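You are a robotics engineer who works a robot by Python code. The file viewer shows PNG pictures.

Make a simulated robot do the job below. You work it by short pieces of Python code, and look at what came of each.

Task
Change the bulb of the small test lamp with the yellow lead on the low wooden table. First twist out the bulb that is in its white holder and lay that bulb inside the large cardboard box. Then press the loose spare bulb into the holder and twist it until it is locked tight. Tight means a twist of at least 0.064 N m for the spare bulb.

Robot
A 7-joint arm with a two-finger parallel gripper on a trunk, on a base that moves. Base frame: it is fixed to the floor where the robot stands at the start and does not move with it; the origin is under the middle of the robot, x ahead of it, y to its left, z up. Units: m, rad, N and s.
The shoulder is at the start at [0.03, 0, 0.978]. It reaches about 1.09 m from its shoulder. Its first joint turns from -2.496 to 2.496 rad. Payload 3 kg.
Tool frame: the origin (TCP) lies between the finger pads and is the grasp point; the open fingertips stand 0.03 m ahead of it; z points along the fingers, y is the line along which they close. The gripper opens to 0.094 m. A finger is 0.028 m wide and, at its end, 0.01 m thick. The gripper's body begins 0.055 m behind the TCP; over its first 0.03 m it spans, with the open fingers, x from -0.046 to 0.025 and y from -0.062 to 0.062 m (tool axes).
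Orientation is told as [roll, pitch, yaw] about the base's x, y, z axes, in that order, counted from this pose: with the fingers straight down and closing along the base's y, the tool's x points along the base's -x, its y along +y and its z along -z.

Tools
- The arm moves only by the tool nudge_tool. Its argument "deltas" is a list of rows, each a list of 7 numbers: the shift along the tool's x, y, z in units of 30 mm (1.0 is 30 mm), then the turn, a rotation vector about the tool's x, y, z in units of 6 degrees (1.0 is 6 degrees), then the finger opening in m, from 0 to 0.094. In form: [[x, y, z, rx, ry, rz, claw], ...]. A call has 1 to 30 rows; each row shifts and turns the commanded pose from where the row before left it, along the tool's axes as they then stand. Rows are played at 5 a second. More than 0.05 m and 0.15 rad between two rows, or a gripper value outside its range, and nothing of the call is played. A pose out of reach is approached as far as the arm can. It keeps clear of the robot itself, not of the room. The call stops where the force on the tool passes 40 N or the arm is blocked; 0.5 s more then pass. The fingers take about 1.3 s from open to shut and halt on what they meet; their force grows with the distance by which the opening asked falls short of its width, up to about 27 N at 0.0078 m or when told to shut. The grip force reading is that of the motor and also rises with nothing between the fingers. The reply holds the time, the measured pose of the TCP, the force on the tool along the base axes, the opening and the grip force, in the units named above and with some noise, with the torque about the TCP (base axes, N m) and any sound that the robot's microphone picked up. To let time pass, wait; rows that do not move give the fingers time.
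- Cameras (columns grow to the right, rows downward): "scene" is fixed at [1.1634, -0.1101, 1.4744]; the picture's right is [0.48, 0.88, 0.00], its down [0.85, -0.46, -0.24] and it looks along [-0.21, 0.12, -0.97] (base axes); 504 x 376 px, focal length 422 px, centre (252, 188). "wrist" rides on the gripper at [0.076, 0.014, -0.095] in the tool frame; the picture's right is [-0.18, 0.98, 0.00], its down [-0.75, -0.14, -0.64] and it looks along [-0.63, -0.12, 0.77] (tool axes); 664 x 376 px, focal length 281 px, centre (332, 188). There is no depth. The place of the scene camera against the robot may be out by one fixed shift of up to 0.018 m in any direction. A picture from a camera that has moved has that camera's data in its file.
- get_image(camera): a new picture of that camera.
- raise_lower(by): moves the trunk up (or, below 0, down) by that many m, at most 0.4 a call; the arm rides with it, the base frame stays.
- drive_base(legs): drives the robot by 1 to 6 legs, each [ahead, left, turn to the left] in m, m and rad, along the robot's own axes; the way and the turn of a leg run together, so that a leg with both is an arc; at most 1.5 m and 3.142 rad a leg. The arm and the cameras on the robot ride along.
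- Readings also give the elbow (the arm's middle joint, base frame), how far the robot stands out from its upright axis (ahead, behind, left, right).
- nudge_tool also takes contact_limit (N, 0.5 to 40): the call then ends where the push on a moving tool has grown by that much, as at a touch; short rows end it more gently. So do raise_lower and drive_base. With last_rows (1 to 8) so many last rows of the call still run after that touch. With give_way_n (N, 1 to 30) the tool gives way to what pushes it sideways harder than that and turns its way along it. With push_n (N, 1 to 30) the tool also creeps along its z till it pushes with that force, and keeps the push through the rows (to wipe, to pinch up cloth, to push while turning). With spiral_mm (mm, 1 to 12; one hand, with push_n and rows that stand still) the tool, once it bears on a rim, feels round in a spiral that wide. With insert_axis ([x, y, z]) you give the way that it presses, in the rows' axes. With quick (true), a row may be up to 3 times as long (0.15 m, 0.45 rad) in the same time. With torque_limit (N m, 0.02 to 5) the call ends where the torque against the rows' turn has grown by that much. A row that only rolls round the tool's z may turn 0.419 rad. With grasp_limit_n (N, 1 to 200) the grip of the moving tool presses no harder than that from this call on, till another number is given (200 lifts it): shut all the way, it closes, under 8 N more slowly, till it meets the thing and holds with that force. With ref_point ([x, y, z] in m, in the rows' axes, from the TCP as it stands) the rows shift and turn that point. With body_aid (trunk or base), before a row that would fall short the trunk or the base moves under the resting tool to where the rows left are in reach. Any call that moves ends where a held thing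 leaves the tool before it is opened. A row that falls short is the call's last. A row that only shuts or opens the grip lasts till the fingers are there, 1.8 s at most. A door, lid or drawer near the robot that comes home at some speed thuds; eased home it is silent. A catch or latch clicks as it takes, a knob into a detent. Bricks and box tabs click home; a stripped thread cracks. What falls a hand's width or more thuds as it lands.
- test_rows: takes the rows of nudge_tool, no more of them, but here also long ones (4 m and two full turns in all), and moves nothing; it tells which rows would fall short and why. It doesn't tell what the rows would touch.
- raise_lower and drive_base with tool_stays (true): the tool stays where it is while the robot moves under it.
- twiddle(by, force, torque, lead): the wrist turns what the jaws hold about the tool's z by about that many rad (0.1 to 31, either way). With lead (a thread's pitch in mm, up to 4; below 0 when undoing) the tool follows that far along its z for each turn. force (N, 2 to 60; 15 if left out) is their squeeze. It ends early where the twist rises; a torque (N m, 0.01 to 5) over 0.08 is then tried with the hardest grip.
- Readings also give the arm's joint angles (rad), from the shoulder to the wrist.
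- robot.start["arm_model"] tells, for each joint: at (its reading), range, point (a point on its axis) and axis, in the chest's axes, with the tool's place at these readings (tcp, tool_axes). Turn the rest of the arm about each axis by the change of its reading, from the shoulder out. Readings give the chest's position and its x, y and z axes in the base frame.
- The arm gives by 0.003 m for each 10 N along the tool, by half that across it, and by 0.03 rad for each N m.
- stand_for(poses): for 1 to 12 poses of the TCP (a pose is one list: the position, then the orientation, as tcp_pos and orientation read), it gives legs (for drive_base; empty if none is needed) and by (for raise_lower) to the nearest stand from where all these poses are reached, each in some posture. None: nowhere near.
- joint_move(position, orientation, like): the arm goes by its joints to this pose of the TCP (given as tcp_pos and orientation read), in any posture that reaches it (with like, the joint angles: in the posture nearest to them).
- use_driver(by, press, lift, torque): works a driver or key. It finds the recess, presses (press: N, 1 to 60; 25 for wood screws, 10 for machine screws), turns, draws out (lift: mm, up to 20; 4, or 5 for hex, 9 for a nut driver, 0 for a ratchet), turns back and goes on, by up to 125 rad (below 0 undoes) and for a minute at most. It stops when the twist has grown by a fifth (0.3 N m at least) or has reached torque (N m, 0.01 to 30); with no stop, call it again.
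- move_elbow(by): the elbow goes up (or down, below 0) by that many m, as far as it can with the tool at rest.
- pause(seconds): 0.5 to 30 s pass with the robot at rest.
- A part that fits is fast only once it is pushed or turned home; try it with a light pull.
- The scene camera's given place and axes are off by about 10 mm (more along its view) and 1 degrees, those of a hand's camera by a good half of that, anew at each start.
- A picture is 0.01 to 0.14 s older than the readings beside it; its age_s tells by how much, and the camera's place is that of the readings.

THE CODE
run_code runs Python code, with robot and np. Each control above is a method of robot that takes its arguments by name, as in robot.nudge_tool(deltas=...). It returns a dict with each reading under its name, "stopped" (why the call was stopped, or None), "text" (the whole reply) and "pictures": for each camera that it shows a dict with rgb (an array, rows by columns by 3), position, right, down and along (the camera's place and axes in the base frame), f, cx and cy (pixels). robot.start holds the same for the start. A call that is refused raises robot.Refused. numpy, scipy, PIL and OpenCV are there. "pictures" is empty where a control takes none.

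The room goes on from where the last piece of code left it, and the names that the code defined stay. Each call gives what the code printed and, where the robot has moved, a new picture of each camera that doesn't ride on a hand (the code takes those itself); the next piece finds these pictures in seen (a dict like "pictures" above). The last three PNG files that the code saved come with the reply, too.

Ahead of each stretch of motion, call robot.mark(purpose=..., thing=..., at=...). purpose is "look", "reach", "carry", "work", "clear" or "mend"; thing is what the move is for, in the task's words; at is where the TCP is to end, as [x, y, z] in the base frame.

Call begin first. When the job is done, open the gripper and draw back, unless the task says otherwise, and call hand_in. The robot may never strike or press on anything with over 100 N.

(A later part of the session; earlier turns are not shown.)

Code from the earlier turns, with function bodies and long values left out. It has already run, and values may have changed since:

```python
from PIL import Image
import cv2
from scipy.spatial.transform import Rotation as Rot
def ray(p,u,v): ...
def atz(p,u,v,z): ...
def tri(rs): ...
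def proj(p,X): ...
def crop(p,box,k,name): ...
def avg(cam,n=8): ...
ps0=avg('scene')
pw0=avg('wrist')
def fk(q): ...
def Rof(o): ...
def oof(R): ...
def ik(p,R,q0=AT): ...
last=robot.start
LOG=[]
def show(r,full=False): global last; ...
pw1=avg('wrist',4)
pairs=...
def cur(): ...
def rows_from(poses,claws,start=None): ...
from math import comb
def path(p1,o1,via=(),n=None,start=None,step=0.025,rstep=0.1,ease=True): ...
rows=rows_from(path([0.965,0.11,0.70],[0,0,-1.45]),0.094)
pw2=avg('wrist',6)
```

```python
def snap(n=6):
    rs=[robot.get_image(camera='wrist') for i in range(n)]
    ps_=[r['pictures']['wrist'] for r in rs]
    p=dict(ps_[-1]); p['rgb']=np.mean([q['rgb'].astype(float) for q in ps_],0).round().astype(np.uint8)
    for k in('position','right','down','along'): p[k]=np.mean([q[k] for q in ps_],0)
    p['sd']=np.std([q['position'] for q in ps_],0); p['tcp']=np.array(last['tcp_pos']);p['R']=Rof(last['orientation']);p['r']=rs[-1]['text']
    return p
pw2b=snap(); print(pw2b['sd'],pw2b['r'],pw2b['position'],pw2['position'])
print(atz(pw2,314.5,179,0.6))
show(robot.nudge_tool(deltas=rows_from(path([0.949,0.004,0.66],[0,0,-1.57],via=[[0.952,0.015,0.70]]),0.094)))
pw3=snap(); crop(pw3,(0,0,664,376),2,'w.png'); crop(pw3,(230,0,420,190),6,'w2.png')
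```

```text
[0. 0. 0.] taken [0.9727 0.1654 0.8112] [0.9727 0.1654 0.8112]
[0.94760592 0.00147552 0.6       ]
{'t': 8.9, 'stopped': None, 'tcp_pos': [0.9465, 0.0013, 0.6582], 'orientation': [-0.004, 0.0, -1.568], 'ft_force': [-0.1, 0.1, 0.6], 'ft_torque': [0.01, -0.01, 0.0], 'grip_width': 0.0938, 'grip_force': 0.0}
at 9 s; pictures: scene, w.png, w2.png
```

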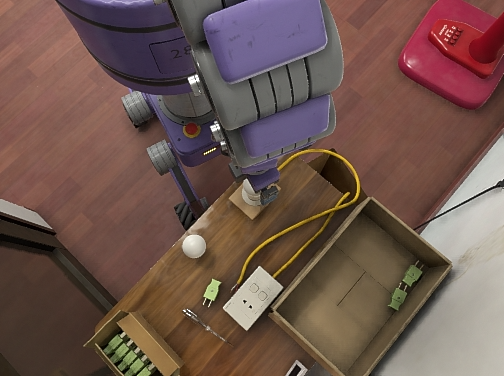

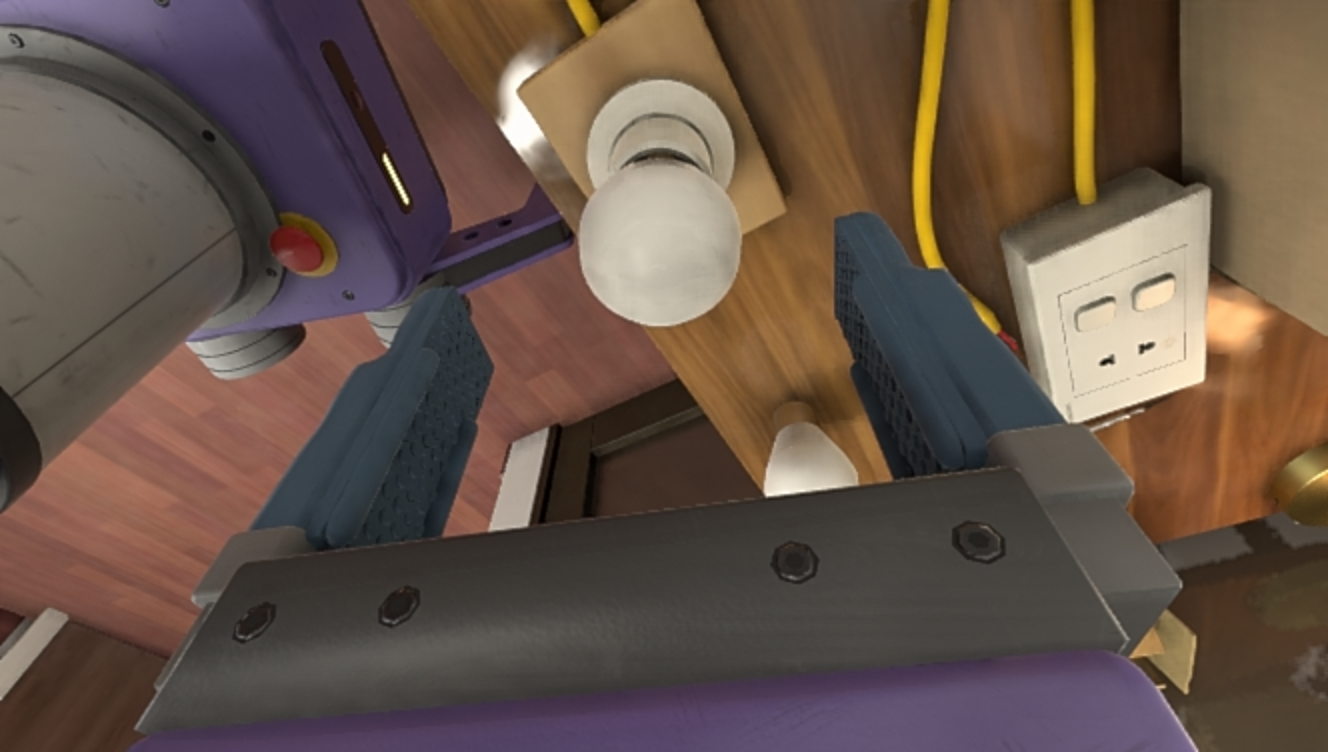

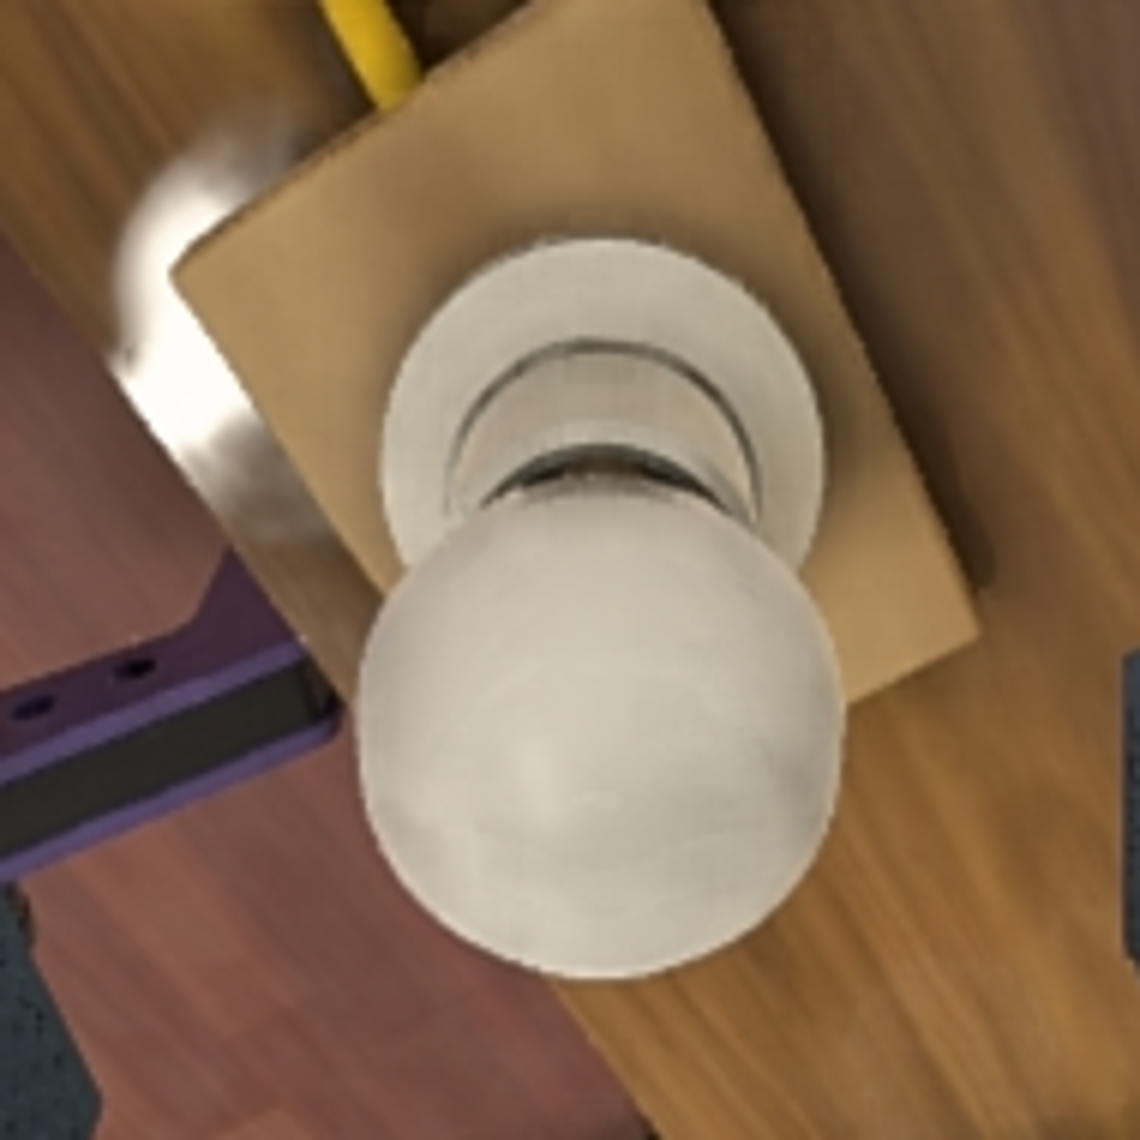

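```python
np.set_printoptions(precision=4,suppress=True,linewidth=160)
def settle(n=4,pr=False):
    global last
    rs=[robot.pause(seconds=0.5) for i in range(n)]
    if pr:
        for r in rs: print(r['tcp_pos'],r['orientation'],r['ft_force'],r['ft_torque'],r['joint angles'],r['chest position'],r['robot x, y, heading'])
    m=dict(rs[-1])
    for k in('tcp_pos','orientation','ft_force','ft_torque','joint angles','chest position'): m[k]=np.mean([r[k] for r in rs],0)
    last=m; print('mean',m['t'],m['tcp_pos'],m['orientation'],m['ft_force'],m['ft_torque'],m['grip_width'])
    return m
m3=settle(6,True); print(m3['text'])
q=snap(); print(q['position'],pw3['position'])
for p,r in ((pw0,robot.start),(pw1,LOG[0]),(pw2,LOG[1]),(pw3,LOG[2])):
    R=Rof(r['orientation']);print(R.T@(p['position']-r['tcp_pos']),R.T@p['right'],R.T@p['down'],R.T@p['along'])
crop(pw0,(190,130,270,230),10,'w.png'); crop(pw0,(400,90,480,190),10,'w2.png'); crop(pw3,(370,190,435,255),15,'w3.png')
```

```text
[0.9463, 0.0013, 0.658] [-0.005, 0.0, -1.576] [-0.5, -0.3, -0.1] [-0.03, 0.0, 0.0] [-0.04, 0.408, 0.087, 0.571, 0.161, -0.126, 1.299] [0.5946, -0.0006, 1.0611] [0.592, -0.0036, -0.004]
[0.946, 0.0012, 0.6579] [-0.005, 0.0, -1.576] [0.0, 0.6, 0.5] [-0.01, 0.03, 0.0] [-0.033, 0.41, 0.065, 0.571, 0.12, -0.124, 1.37] [0.5946, -0.0006, 1.0611] [0.592, -0.0036, -0.004]
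[0.9468, 0.0017, 0.6591] [-0.005, 0.0, -1.576] [0.8, -1.2, 0.9] [-0.02, -0.01, -0.03] [-0.033, 0.41, 0.065, 0.571, 0.12, -0.124, 1.368] [0.5946, -0.0006, 1.0611] [0.592, -0.0036, -0.004]
[0.9469, 0.0017, 0.6591] [-0.005, 0.0, -1.576] [-0.9, 0.6, -0.4] [0.05, 0.01, -0.02] [-0.033, 0.41, 0.065, 0.571, 0.12, -0.124, 1.368] [0.5946, -0.0006, 1.0611] [0.592, -0.0036, -0.004]
[0.9469, 0.0017, 0.6591] [-0.005, 0.0, -1.576] [0.7, 0.1, 0.2] [0.0, -0.01, 0.03] [-0.033, 0.41, 0.065, 0.571, 0.12, -0.124, 1.368] [0.5946, -0.0006, 1.0611] [0.592, -0.0036, -0.004]
[0.947, 0.0017, 0.6591] [-0.005, 0.0, -1.576] [0.0, 0.3, -0.2] [0.03, -0.01, 0.01] [-0.033, 0.41, 0.065, 0.571, 0.12, -0.124, 1.368] [0.5946, -0.0006, 1.0611] [0.592, -0.0036, -0.004]
mean 12.0 [0.9466 0.0015 0.6587] [-0.005  0.    -1.576] [0.0167 0.0167 0.15  ] [ 0.0033  0.0017 -0.0017] 0.0938
t: 12.0
tcp_pos: [0.947, 0.0017, 0.6591]
orientation: [-0.005, 0.0, -1.576]
ft_force: [0.0, 0.3, -0.2]
mean force: [-0.34, -0.11, -0.07]
ft_torque: [0.03, -0.01, 0.01]
grip_width: 0.0938
grip_force: 0.1
joint angles: [-0.033, 0.41, 0.065, 0.571, 0.12, -0.124, 1.368]
elbow: [1.0159, -0.015, 1.1071]
trunk travel left (down, up): [-0.069, 0.321]
robot x, y, heading: [0.592, -0.0036, -0.004]
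stands out: [0.494, 0.284, 0.236, 0.236]
chest position: [0.5946, -0.0006, 1.0611]
chest axes: [[1.0, -0.0062, -0.0024], [0.0062, 1.0, -0.0006], [0.0024, 0.0005, 1.0]]
[0.9627 0.0774 0.7533] [0.9631 0.077  0.7538]
[ 0.0756  0.0139 -0.0948] [-0.1836  0.983   0.0012] [-0.7525 -0.1398 -0.6438] [-0.6326 -0.1191  0.7653]
[ 0.0755  0.0139 -0.094 ] [-0.182   0.9833 -0.001 ] [-0.7521 -0.1399 -0.6441] [-0.6335 -0.1165  0.765 ]
[ 0.0748  0.0151 -0.0942] [-0.1849  0.9828 -0.0001] [-0.7535 -0.1418 -0.642 ] [-0.631  -0.1186  0.7667]
[ 0.0757  0.0164 -0.0957] [-0.1814  0.9834  0.0031] [-0.7542 -0.1372 -0.6422] [-0.6312 -0.1188  0.7666]
at 12 s; pictures: scene, w.png, w2.png, w3.png
```

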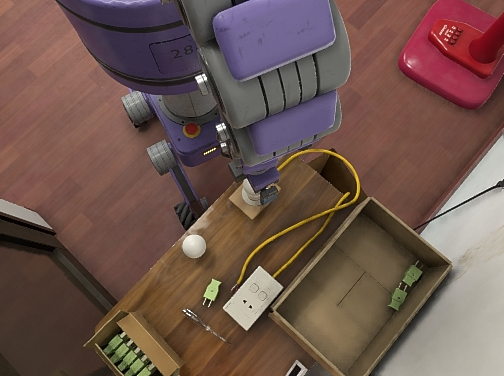

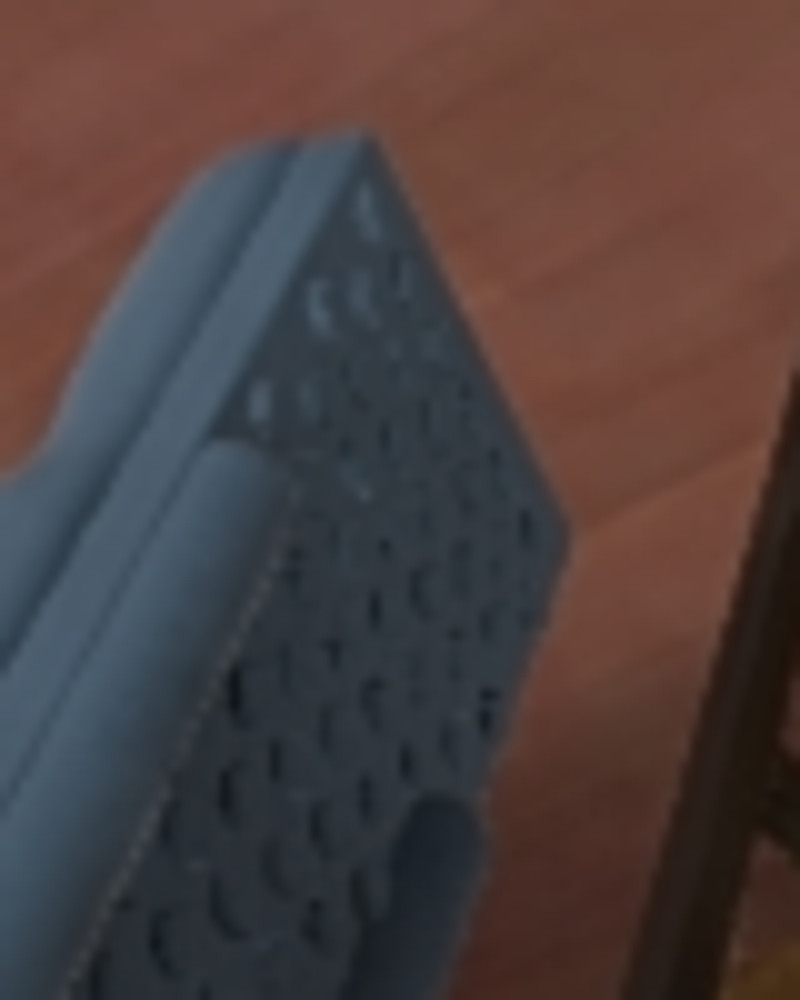

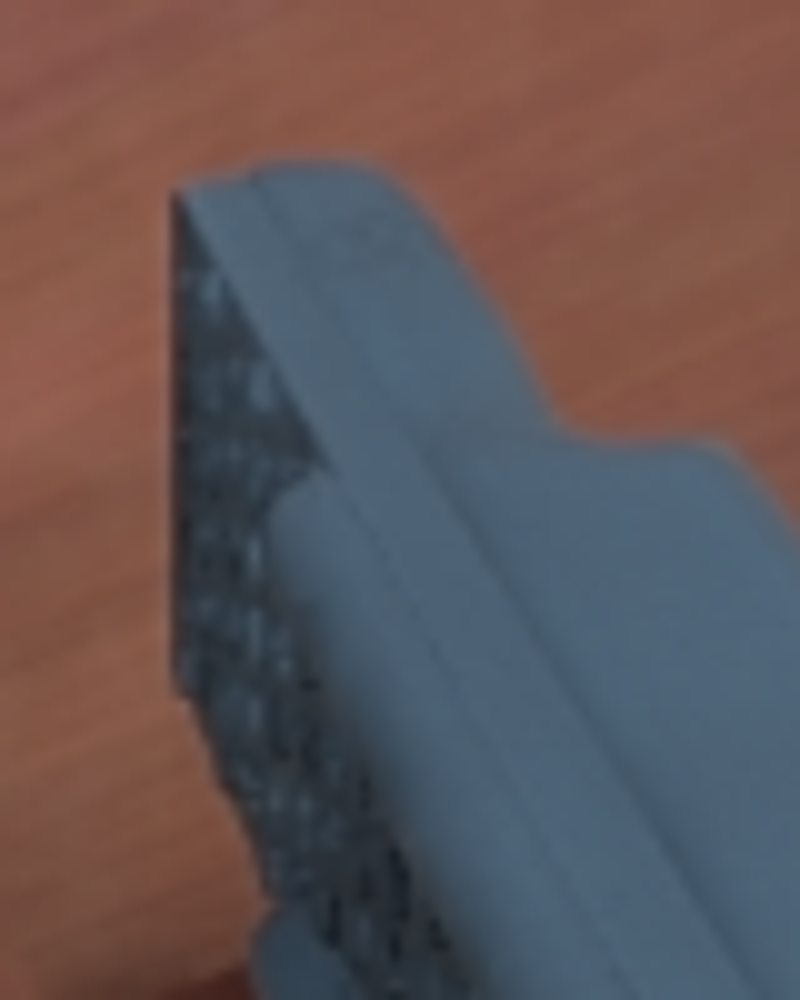

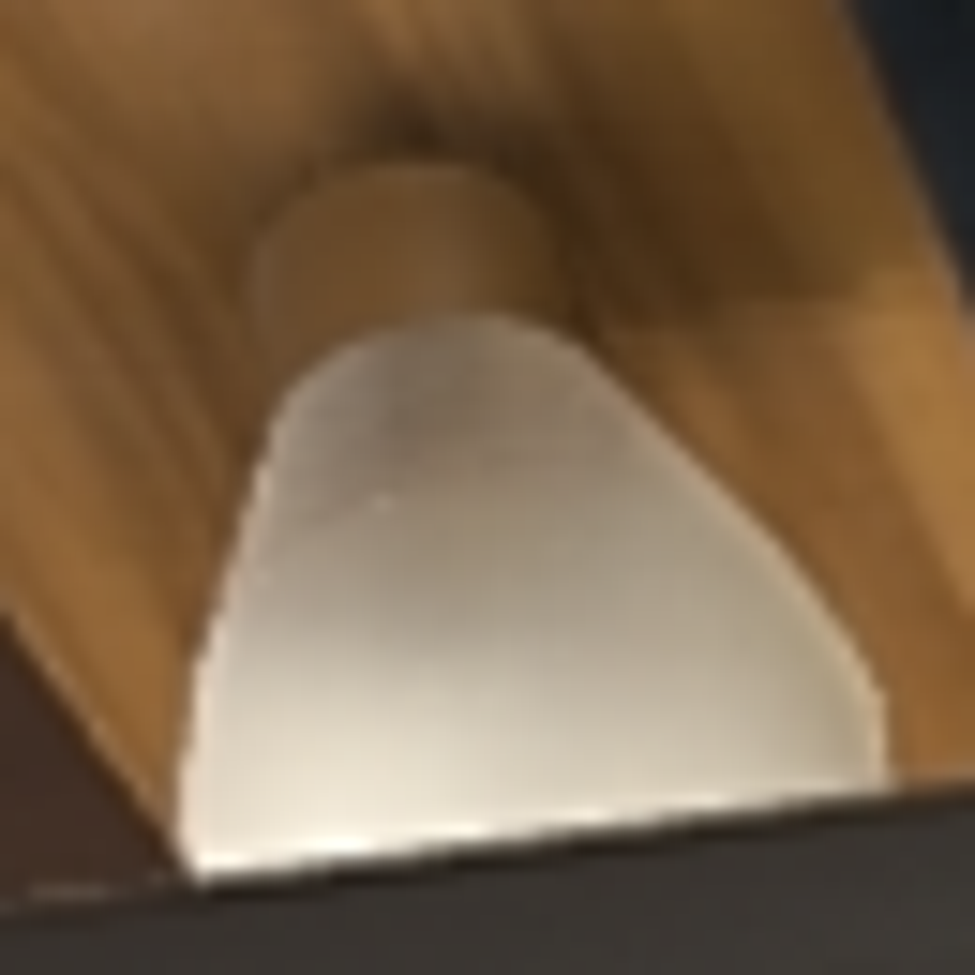

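```python
pw3b=q
Rc0=np.array([[-0.1828,0.9831,0],[-0.7528,-0.140,-0.6432],[-0.6323,-0.1176,0.7657]]).T
U,_,Vt=np.linalg.svd(Rc0);Rc0=U@Vt; tc0=np.array([0.0757,0.0141,-0.0948])
def camT(t,Rc): return dict(position=t,right=Rc[:,0],down=Rc[:,1],along=Rc[:,2],f=281.3,cx=332.,cy=188.)
cT=camT(tc0,Rc0)
FP=np.array([[.014,-.0469,.03],[-.014,-.0469,.03],[.014,.0469,.03],[-.014,.0469,.03]])
FU=np.array([(226.7,142.5),(247.2,183.3),(417.3,108.8),(417.5,159)])
for X,u in zip(FP,FU): print(proj(cT,X),u,atz(cT,*u,0.03))
def edge_pts(p,c,r0,angs,w=5):
    img=p['rgb'].astype(np.float32); out=[]
    from scipy.ndimage import map_coordinates
    for a in angs:
        d=np.array([np.cos(a),np.sin(a)]); rr=np.arange(r0-w,r0+w,0.1)
        P=np.array(c)+rr[:,None]*d
        v=map_coordinates(img[:,:,2],[P[:,1]-.5,P[:,0]-.5],order=3)
        g=-np.gradient(v); i=np.argmax(g); out.append(P[i])
    return np.array(out)
def cone(p,pts):
    D=np.array([ray(p,*u)[1] for u in pts]); 
    a=np.linalg.lstsq(D,np.ones(len(D)),rcond=None)[0]; n=np.linalg.norm(a)
    ang=np.arccos(1/n); res=(np.arccos(D@a/n)-ang)*p['f']
    return (np.array(p['position']),a/n),ang,res
angs=np.radians(np.arange(-10,191,10))
c2=cone(pw2,edge_pts(pw2,(314.5,179),25.5,angs)); c3=cone(pw3b,edge_pts(pw3b,(330.3,122.5),40.5,angs,7))
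print(c2[2].round(1),c3[2].round(1))
x,e=tri([c2[0],c3[0]]);print(x,e,[np.sin(c[1])*np.linalg.norm(x-c[0][0]) for c in(c2,c3)])
crop(pw3b,(230,0,420,190),6,'w2.png')
```

```text
[235.3734 137.8298] [226.7 142.5] [ 0.0123 -0.0523  0.03  ]
[255.1334 180.5861] [247.2 183.3] [-0.0151 -0.0521  0.03  ]
[425.6695 105.3391] [417.3 108.8] [0.013  0.0431 0.03  ]
[424.1977 155.1487] [417.5 159. ] [-0.0158  0.0434  0.03  ]
[ 0.3 -0.  -0.3  0.1  0.2 -0.  -0.4 -0.3 -0.1 -0.   0.3  0.3  0.3  0.1 -0.4 -0.2  0.   0.2 -0.1 -0.3  0.1] [ 0.1 -0.6 -0.   0.3  0.5  0.4  0.1 -0.  -0.5 -0.4 -0.  -0.2 -0.3 -0.1  0.2  0.4  0.4  0.3 -0.3 -0.4 -0. ]
[0.9471 0.0018 0.6008] [0.0005857912935325108, 0.0005857912935324274] [np.float64(0.024295439635272326), np.float64(0.02406969329332379)]
at 12 s; pictures: w2.png
```

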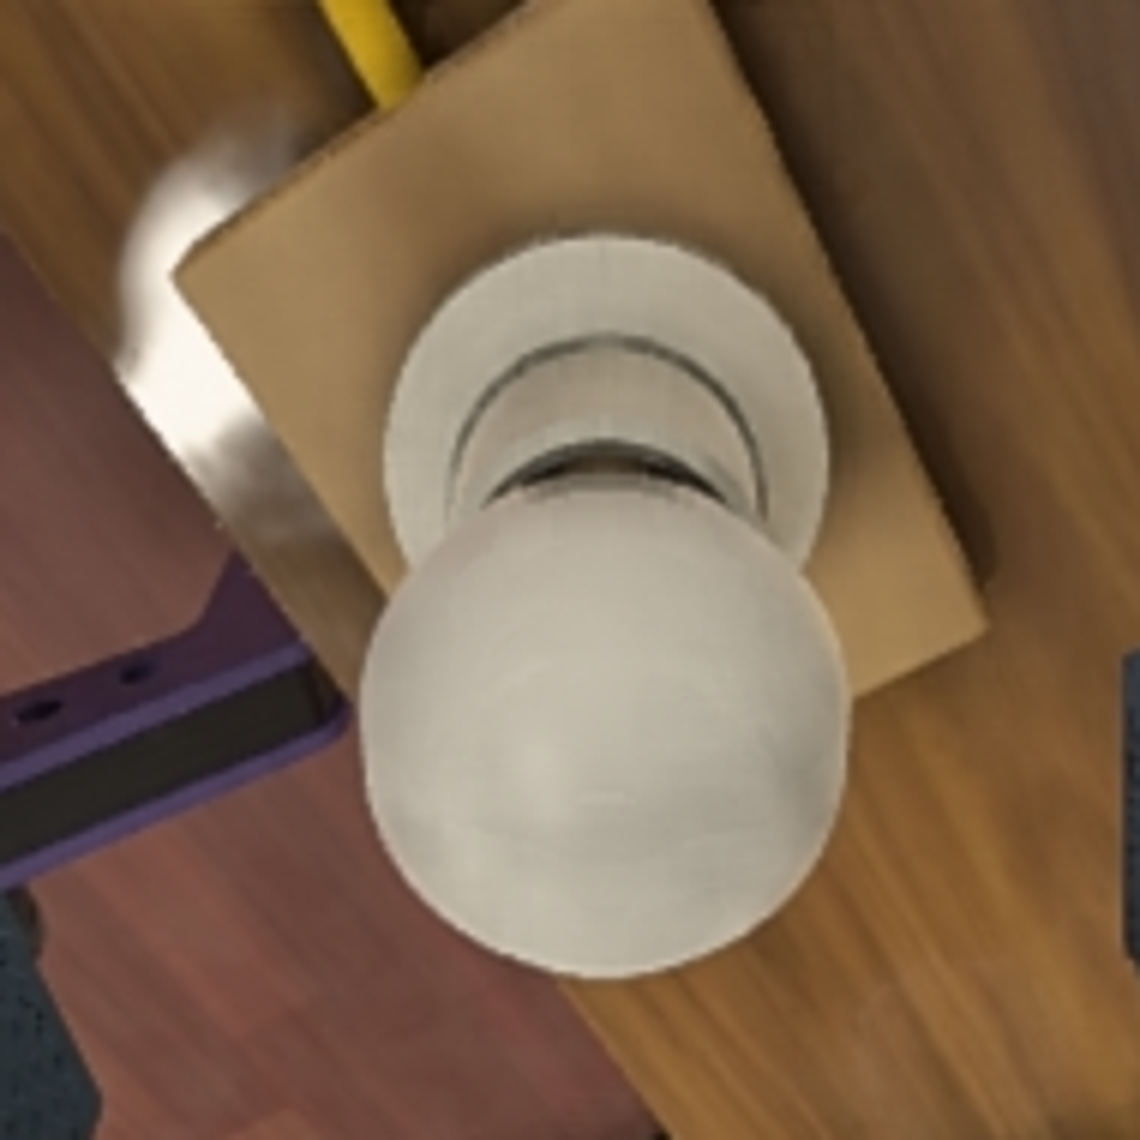

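```python
DT=np.array([0.0010,0.0044,0.0007])
def fix(p,R=None):
    p=dict(p); Rc=np.array([p['right'],p['down'],p['along']]).T; R=Rc@Rc0.T
    p['position']=np.array(p['position'])+R@DT; return p
cT=camT(tc0+DT,Rc0)
robot.mark(purpose='reach',thing='bulb in the white holder of the test lamp',at=[0.9515,0.0028,0.602])
ps_=path([0.9515,0.0028,0.602],[0,0,-1.576],via=[[0.9515,0.0028,0.64]],n=6)
show(robot.nudge_tool(deltas=rows_from(ps_,np.linspace(0.089,0.064,6))),True)
settle(2,True)
pw4=snap(); crop(pw4,(0,0,664,376),2,'w.png'); crop(pw4,(230,60,440,270),5,'w2.png')
```

```text
t: 13.6
tcp_pos: [0.9541, 0.0055, 0.6024]
orientation: [-0.003, -0.003, -1.567]
ft_force: [0.1, -0.3, 1.0]
ft_torque: [-0.02, 0.01, -0.02]
grip_width: 0.0642
grip_force: 0.0
joint angles: [-0.082, 0.468, 0.099, 0.529, 0.096, -0.127, 1.356]
elbow: [1.0233, -0.0106, 1.0518]
joints allow a turn about the tool's z of: [2.793, -5.934]
trunk travel left (down, up): [-0.069, 0.321]
robot x, y, heading: [0.592, -0.0036, -0.004]
stands out: [0.501, 0.284, 0.236, 0.236]
chest position: [0.5946, -0.0006, 1.0611]
chest axes: [[1.0, -0.0062, -0.0023], [0.0062, 1.0, -0.0006], [0.0024, 0.0006, 1.0]]
[0.9545, 0.0055, 0.6025] [-0.002, -0.003, -1.569] [-0.5, 0.4, 0.3] [0.04, 0.02, 0.01] [-0.082, 0.468, 0.099, 0.529, 0.096, -0.127, 1.356] [0.5947, -0.0006, 1.0611] [0.592, -0.0036, -0.004]
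[0.9545, 0.0055, 0.6026] [-0.002, -0.003, -1.569] [-0.8, -0.1, -0.1] [-0.03, 0.01, 0.01] [-0.082, 0.468, 0.099, 0.529, 0.096, -0.127, 1.356] [0.5947, -0.0006, 1.0611] [0.592, -0.0036, -0.004]
mean 14.6 [0.9545 0.0055 0.6026] [-0.002 -0.003 -1.569] [-0.65  0.15  0.1 ] [0.005 0.015 0.01 ] 0.0642
at 15 s; pictures: scene, w.png, w2.png
```

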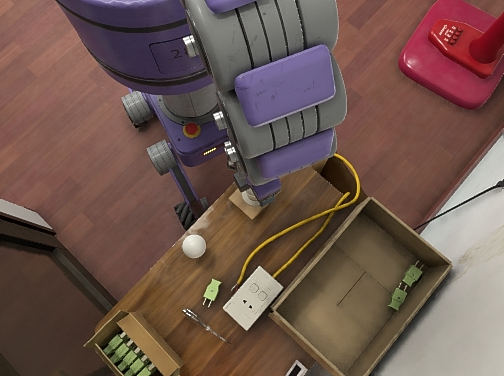

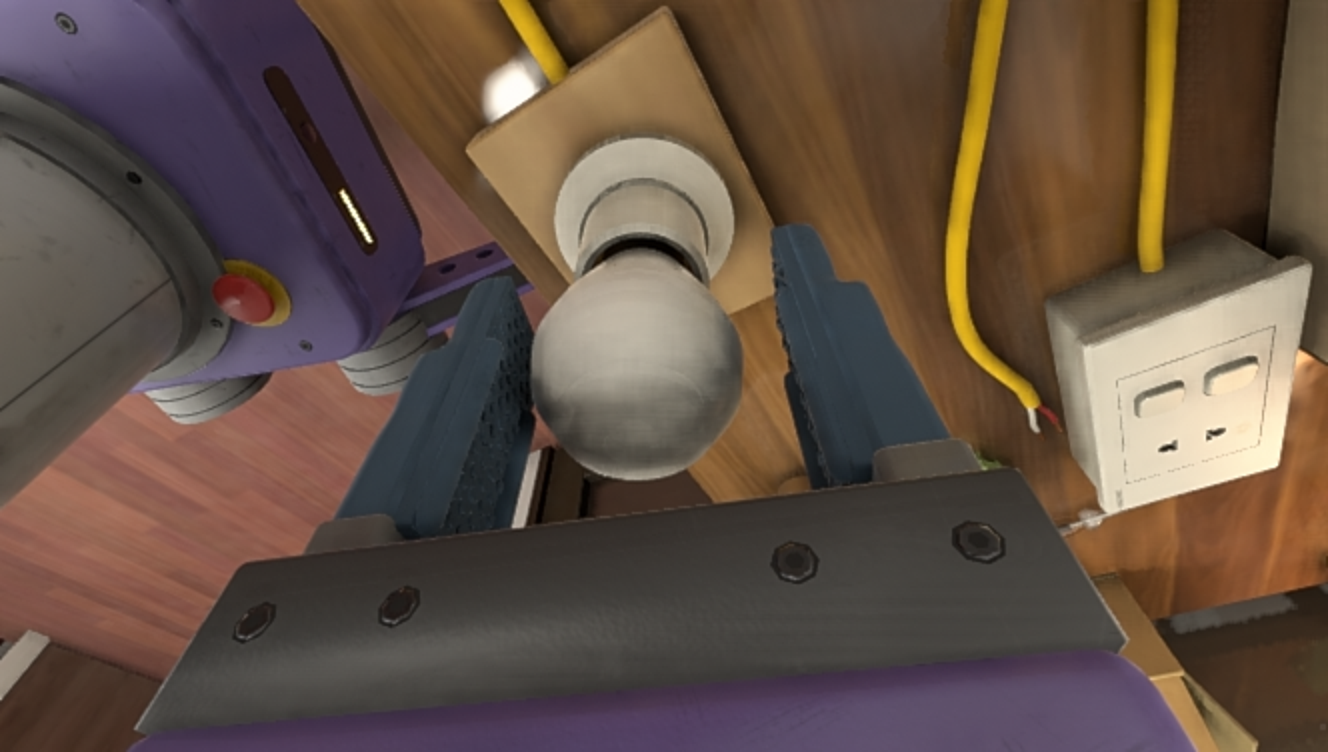

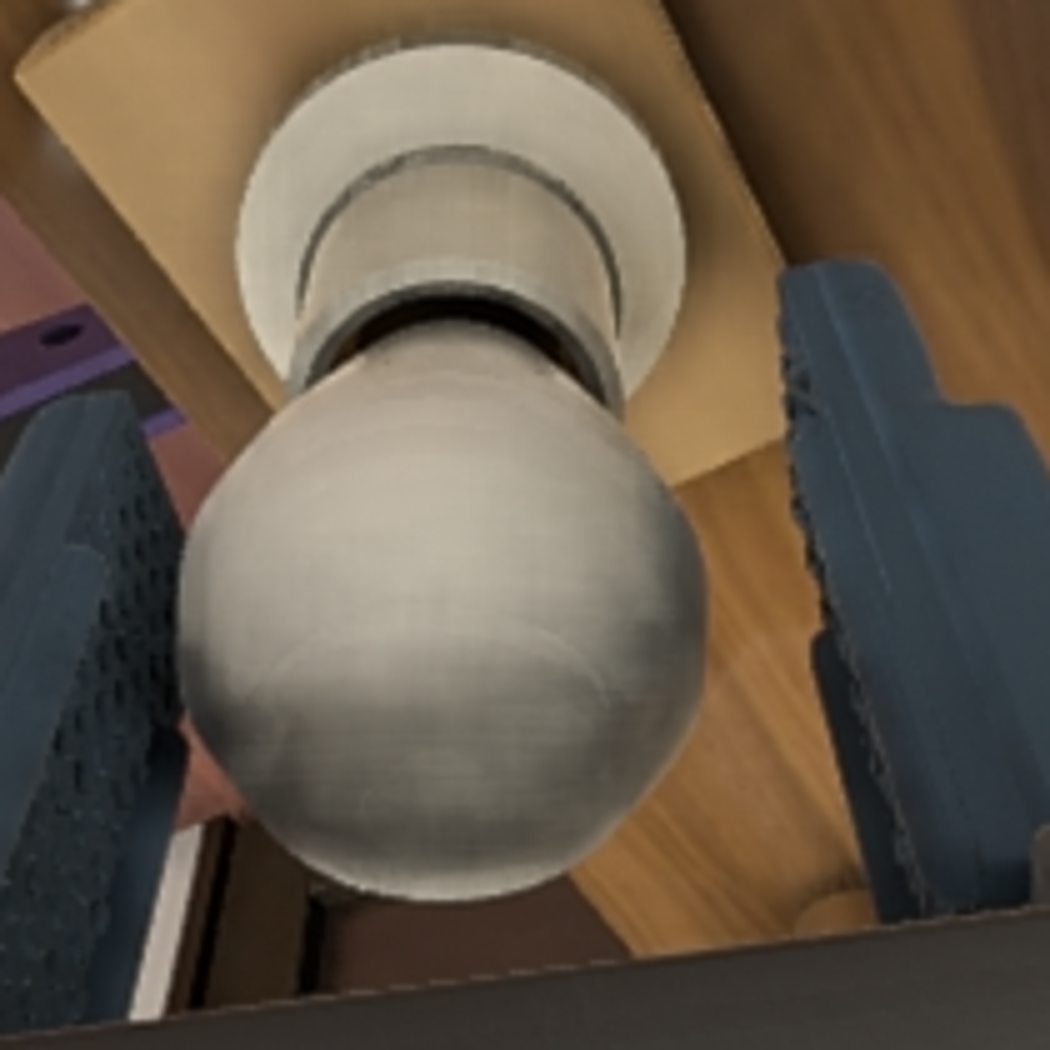

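```python
from scipy.ndimage import map_coordinates
def edge_pts2(p,c,r0,angs,w=4):
    img=p['rgb'].astype(np.float32); out=[]
    for a in angs:
        d=np.array([np.cos(a),np.sin(a)]); rr=np.arange(r0-w,r0+w,0.1)
        P=np.array(c)+rr[:,None]*d
        g=sum(np.gradient(map_coordinates(img[:,:,k],[P[:,1]-.5,P[:,0]-.5],order=3))**2 for k in range(3))
        out.append(P[np.argmax(g)])
    return np.array(out)
def overlay(p,box,k,ptsl,name):
    im=np.array(Image.fromarray(p['rgb']).crop(box).resize(((box[2]-box[0])*k,(box[3]-box[1])*k),Image.BICUBIC))
    cols=[(255,0,0),(0,255,0),(0,120,255),(255,0,255),(0,255,255),(255,255,0)]
    for j,pts in enumerate(ptsl):
        for u in pts: cv2.circle(im,(int((u[0]-box[0])*k),int((u[1]-box[1])*k)),2,cols[j%6],-1)
    Image.fromarray(im).save(name)
e4=edge_pts2(pw4,(318.6,186.5),53,np.radians(np.arange(-20,200,6)),3)
c4=cone(fix(pw4),e4);print(c4[2].round(1))
c2=cone(fix(pw2),edge_pts(pw2,(314.5,179),25.5,angs)); c3=cone(fix(pw3b),edge_pts(pw3b,(330.3,122.5),40.5,angs,7))
for cs in([c2,c3,c4],[c3,c4],[c2,c3]):
    x,e=tri([c[0] for c in cs]);print(x,np.array(e),np.array([np.sin(c[1])*np.linalg.norm(x-c[0][0]) for c in(c2,c3,c4)]))
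for r in (0.0235,0.024,0.0245,0.025): print(r,[c[0][0]+c[0][1]*r/np.sin(c[1]) for c in(c2,c3,c4)])
print('blk NL',tri([ray(fix(pw2),255+110/8,70+345/8),ray(fix(pw3b),230+172/6,275/6),ray(fix(pw4),233,75.4)]))
print('blk FL',tri([ray(fix(pw2),255+594/8,70+135/8),ray(fix(pw4),333.5,5)]))
print('blk FR',tri([ray(fix(pw2),255+834/8,70+710/8),ray(fix(pw3b),230+988/6,630/6)]))
for u in [(255.6,138.2),(385.6,114.5)]: print(atz(cT,*u,0.03))
overlay(pw4,(230,60,440,270),5,[e4,[proj(cT,[0,0,z]) for z in np.arange(-0.03,0.09,0.01)]],'w.png')
```

```text
[ 1.1  0.9  0.2 -0.3 -0.6  0.   0.1 -0.6  0.4 -0.2 -1.9 -1.  -0.2  0.2  0.5  0.5  0.5  0.3  0.2  0.3  0.   0.2  0.3  0.2  0.1 -0.5  2.1 -1.8 -1.6 -0.8  2.
  0.4  0.1 -0.4 -0.8 -0.3  0.4]
[ 0.9511 -0.0003  0.5943] [0.0007 0.0008 0.0007] [0.0249 0.025  0.0247]
[ 0.9506 -0.0014  0.5921] [0.0006 0.0006] [0.0251 0.0254 0.0252]
[0.9512 0.0019 0.5982] [0.0005 0.0005] [0.0245 0.0244 0.0239]
0.0235 [array([0.9528, 0.0087, 0.607 ]), array([0.9513, 0.0046, 0.6037]), array([0.9527, 0.0041, 0.5991])]
0.024 [array([0.9522, 0.0053, 0.6027]), array([0.951 , 0.0031, 0.6006]), array([0.9523, 0.0025, 0.5971])]
0.0245 [array([0.9517, 0.002 , 0.5983]), array([0.9506, 0.0015, 0.5974]), array([0.9519, 0.0008, 0.595 ])]
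0.025 [array([ 0.9512, -0.0014,  0.594 ]), array([ 0.9503, -0.0001,  0.5942]), array([ 0.9514, -0.0009,  0.593 ])]
blk NL (array([0.9001, 0.0344, 0.5151]), [0.0003989734025712525, 0.0007999563253080819, 0.0007889350143899876])
blk FL (array([0.9698, 0.0608, 0.5199]), [1.803120155543691e-05, 1.8031201555153214e-05])
blk FR (array([ 1.0009, -0.0339,  0.5148]), [0.00046909460892134865, 0.0004690946089216061])
[ 0.0133 -0.0323  0.03  ]
[0.0142 0.0326 0.03  ]
at 15 s; pictures: w.png
```

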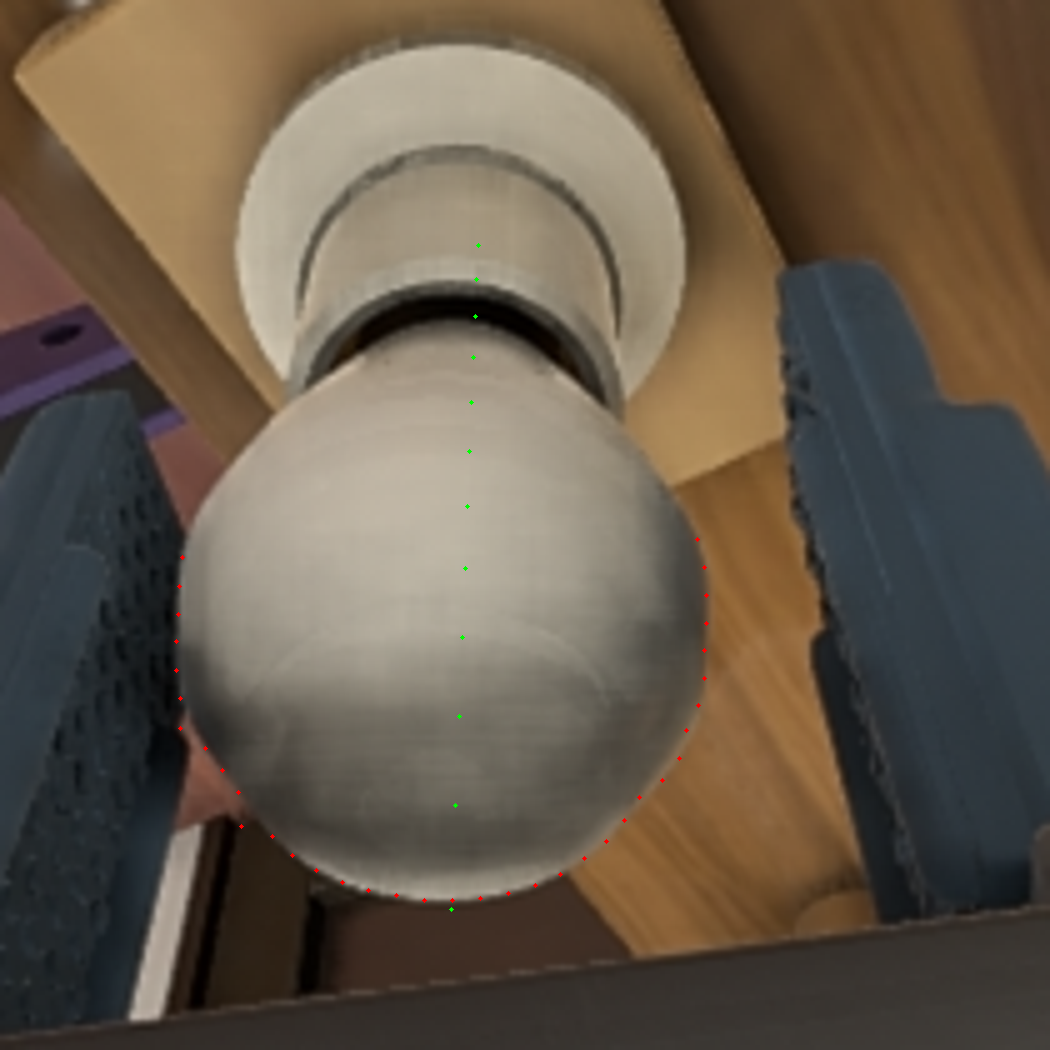

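```python
def rel(d,rv=(0,0,0),claw=0.0,n=1):
    # equal rows for a base-frame shift d and base-frame turn rv
    p,R=cur(); ps_=[(p+np.array(d)*i/n,Rot.from_rotvec(np.array(rv)*i/n).as_matrix()@R) for i in range(1,n+1)]
    return rows_from(ps_,claw)
def still(c,n=1): return [[0,0,0,0,0,0,c]]*n
robot.mark(purpose='reach',thing='bulb in the white holder of the test lamp',at=[0.9515,0.0005,0.600])
rows=rel([-0.003,-0.005,-0.0025],claw=[0.061,0.057],n=2)+still(0.0,1)+still(0.0,3)
show(robot.nudge_tool(deltas=rows,grasp_limit_n=15),True)
pw5=snap(); crop(pw5,(0,0,664,376),2,'w.png')
print(atz(fix(pw4),233,75.4,0.515),atz(fix(pw4),333.5,5,0.515))
overlay(pw5,(215,0,440,260),4,[[proj(fix(pw5),atz(fix(pw4),*u,0.515)) for u in [(233,75.4),(333.5,5)]],[proj(cT,[0,0,z]) for z in np.arange(-0.03,0.09,0.01)]],'w2.png')
```

```text
t: 16.5
tcp_pos: [0.9495, -0.0005, 0.6013]
orientation: [-0.005, -0.002, -1.57]
ft_force: [-1.7, -0.7, 1.5]
mean force: [-0.69, -0.01, 0.5]
ft_torque: [0.0, 0.02, 0.0]
grip_width: 0.0489
grip_force: 12.4
joint angles: [-0.065, 0.471, 0.101, 0.531, 0.087, -0.131, 1.346]
elbow: [1.0231, -0.0153, 1.049]
joints allow a turn about the tool's z of: [2.793, -5.934]
trunk travel left (down, up): [-0.069, 0.321]
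robot x, y, heading: [0.592, -0.0036, -0.004]
stands out: [0.502, 0.284, 0.236, 0.236]
chest position: [0.5946, -0.0006, 1.0611]
chest axes: [[1.0, -0.0062, -0.0023], [0.0062, 1.0, -0.0006], [0.0023, 0.0005, 1.0]]
[0.9008 0.0348 0.515 ] [0.9697 0.0602 0.515 ]
at 17 s; pictures: scene, w.png, w2.png
```

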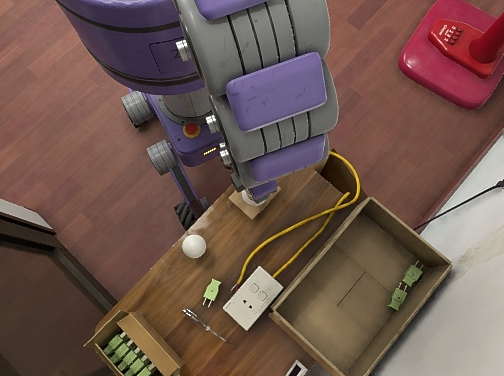

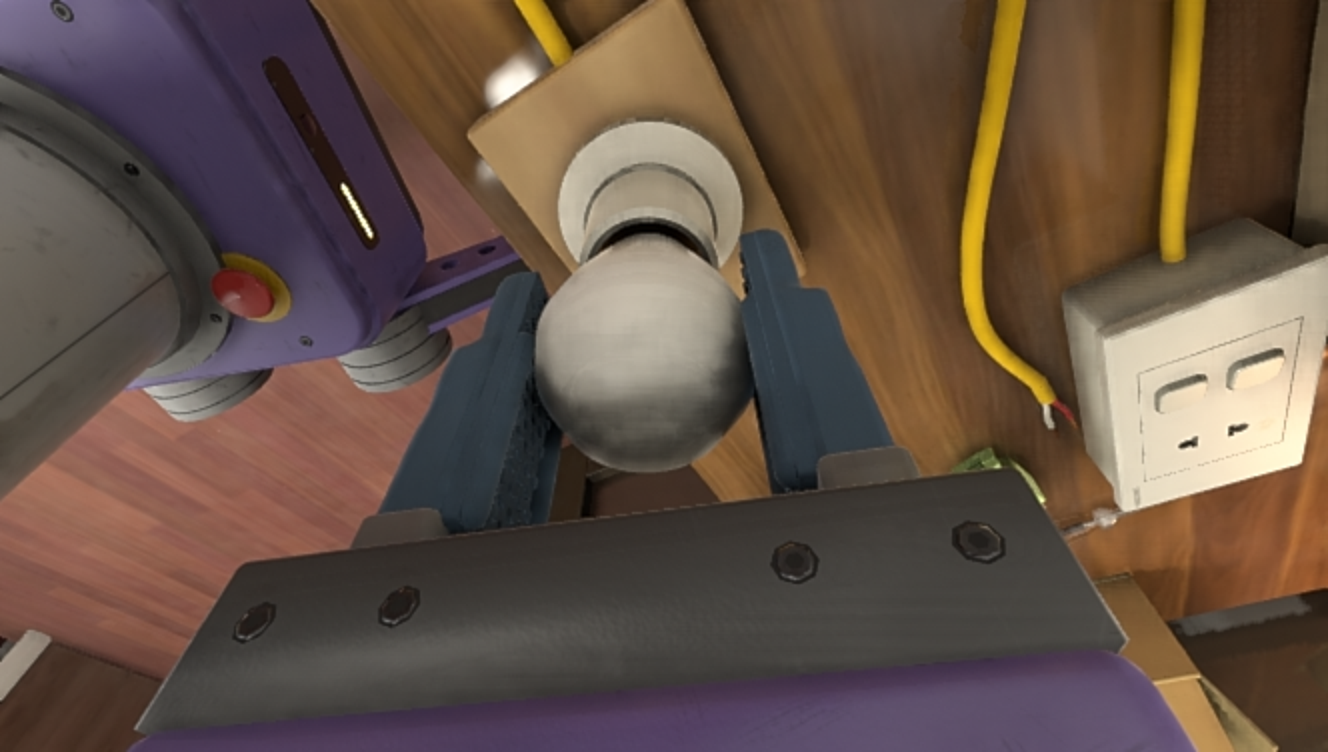

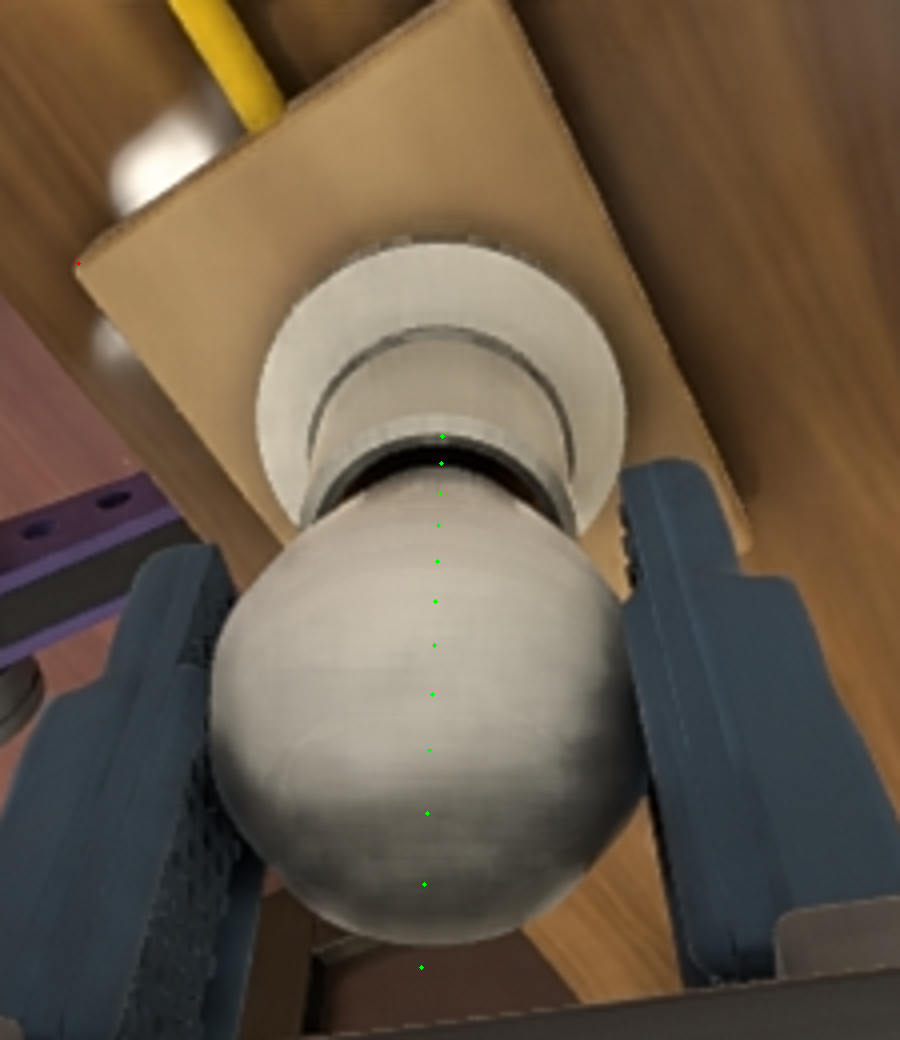

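```python
BLK=np.array([[0.9008,0.0348,0.515],[0.9697,0.0602,0.515],[1.0009,-0.0339,0.515],[0.932,-0.0593,0.515]])
robot.mark(purpose='work',thing='twist the old bulb out of the white holder',at=[0.950,0.0,0.601])
def roll(a,n,c=0.0,dz=0.0): return [[0,0,dz/n/0.03,0,0,a/n/np.radians(6),c]]*n
show(robot.nudge_tool(deltas=roll(-0.3,4),push_n=5,torque_limit=0.5),True)
pw6=snap(); overlay(pw6,(0,0,664,376),2,[[proj(fix(pw6),X) for X in BLK]],'w.png')
```

```text
t: 17.6
tcp_pos: [0.9498, -0.0006, 0.6013]
orientation: [-0.001, 0.0, -1.283]
ft_force: [1.1, -0.4, 7.2]
ft_torque: [0.03, 0.02, -0.08]
grip_width: 0.0489
grip_force: 13.3
joint angles: [-0.017, 0.471, 0.016, 0.531, 0.014, -0.131, 1.25]
elbow: [1.0263, -0.0037, 1.0536]
joints allow a turn about the tool's z of: [2.967, -5.585]
trunk travel left (down, up): [-0.069, 0.321]
robot x, y, heading: [0.592, -0.0036, -0.004]
stands out: [0.498, 0.284, 0.236, 0.236]
chest position: [0.5944, -0.0006, 1.0612]
chest axes: [[1.0, -0.0062, -0.0021], [0.0062, 1.0, -0.0006], [0.0021, 0.0006, 1.0]]
at 18 s; pictures: scene, w.png
```

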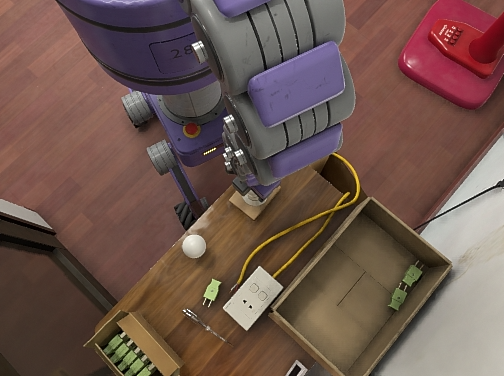

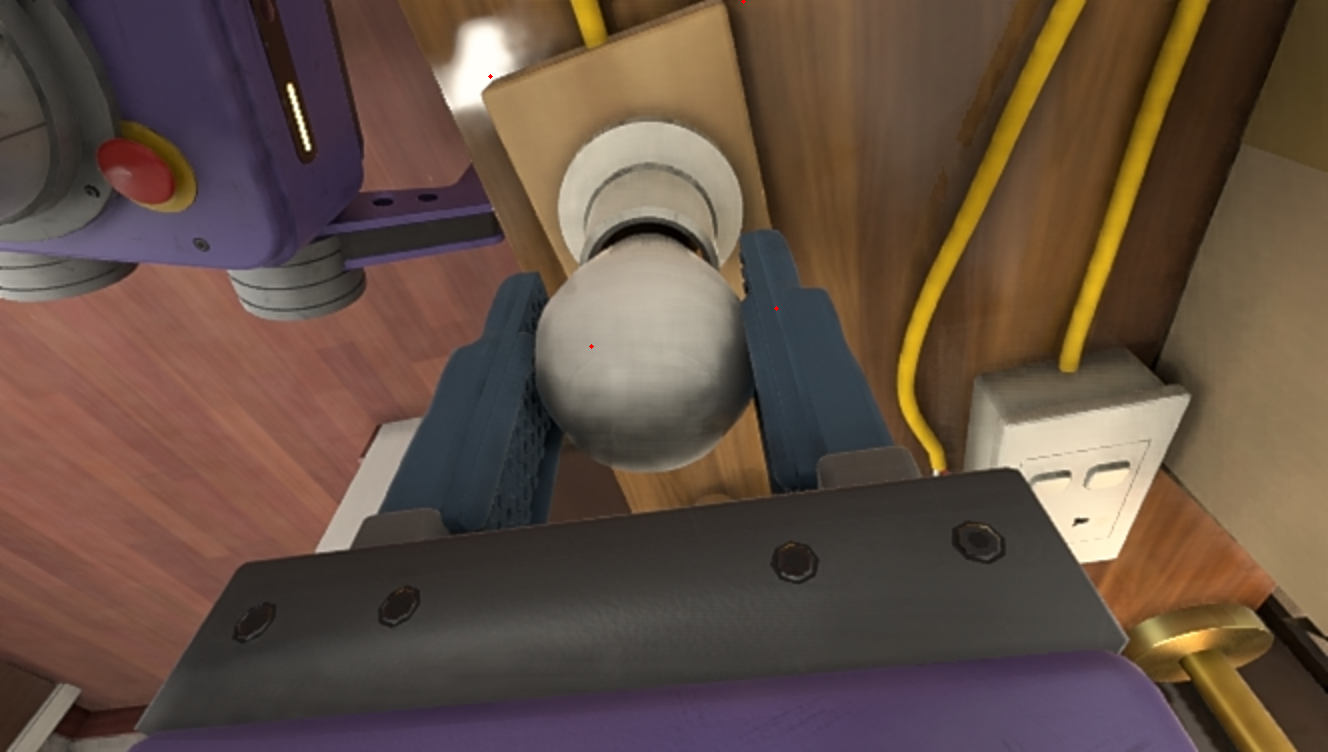

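```python
def blkang(p,uNL,uFL):
    a=atz(fix(p),*uNL,0.515);b=atz(fix(p),*uFL,0.515);d=b-a;an=np.arctan2(d[1],d[0]);d0=BLK[1]-BLK[0]
    return np.degrees(an-np.arctan2(d0[1],d0[0])),(a+b)/2+0.05*np.array([np.sin(an),-np.cos(an),0])
print(blkang(pw6,(240.7,47),(361.5,2.5)))
def topview(p,z,c=(0.95,0.0),half=0.09,n=720):
    p=fix(p); g=(np.arange(n)+.5)/n*2*half-half
    X=np.stack([np.broadcast_to(c[0]+g[None,:],(n,n)),np.broadcast_to(c[1]-g[:,None],(n,n)),np.full((n,n),z)],-1)-p['position']
    zz=X@p['along'];u=p['cx']+p['f']*(X@p['right'])/zz-.5;v=p['cy']+p['f']*(X@p['down'])/zz-.5
    im=cv2.remap(p['rgb'],u.astype(np.float32),v.astype(np.float32),cv2.INTER_CUBIC)
    pts=np.array([[(b[0]-c[0]+half)/2/half*n,(c[1]+half-b[1])/2/half*n] for b in BLK]).round().astype(np.int32)
    cv2.polylines(im,[pts],True,(255,0,0),1); return im
show(robot.nudge_tool(deltas=roll(-0.35,4),push_n=9,torque_limit=0.15),True)
pw7=snap(); overlay(pw7,(0,0,664,376),2,[[proj(fix(pw7),X) for X in BLK]],'w.png')
Image.fromarray(np.hstack([topview(p,0.515,n=500) for p in(pw5,pw6,pw7)])).save('t.png')
```

```text
(np.float64(3.361435392011266), array([ 0.9511, -0.0014,  0.515 ]))
t: 18.7
tcp_pos: [0.9498, -0.0006, 0.6015]
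orientation: [-0.002, -0.005, -0.932]
ft_force: [0.4, 0.3, 10.8]
ft_torque: [0.0, 0.02, -0.05]
grip_width: 0.0489
grip_force: 13.3
joint angles: [0.04, 0.471, -0.096, 0.531, -0.066, -0.133, 1.136]
elbow: [1.023, 0.017, 1.0505]
joints allow a turn about the tool's z of: [3.316, -5.236]
trunk travel left (down, up): [-0.069, 0.321]
robot x, y, heading: [0.592, -0.0036, -0.004]
stands out: [0.501, 0.284, 0.236, 0.236]
chest position: [0.5936, -0.0007, 1.0613]
chest axes: [[1.0, -0.0062, -0.0018], [0.0062, 1.0, -0.0007], [0.0018, 0.0007, 1.0]]
at 19 s; pictures: scene, w.png, t.png
```

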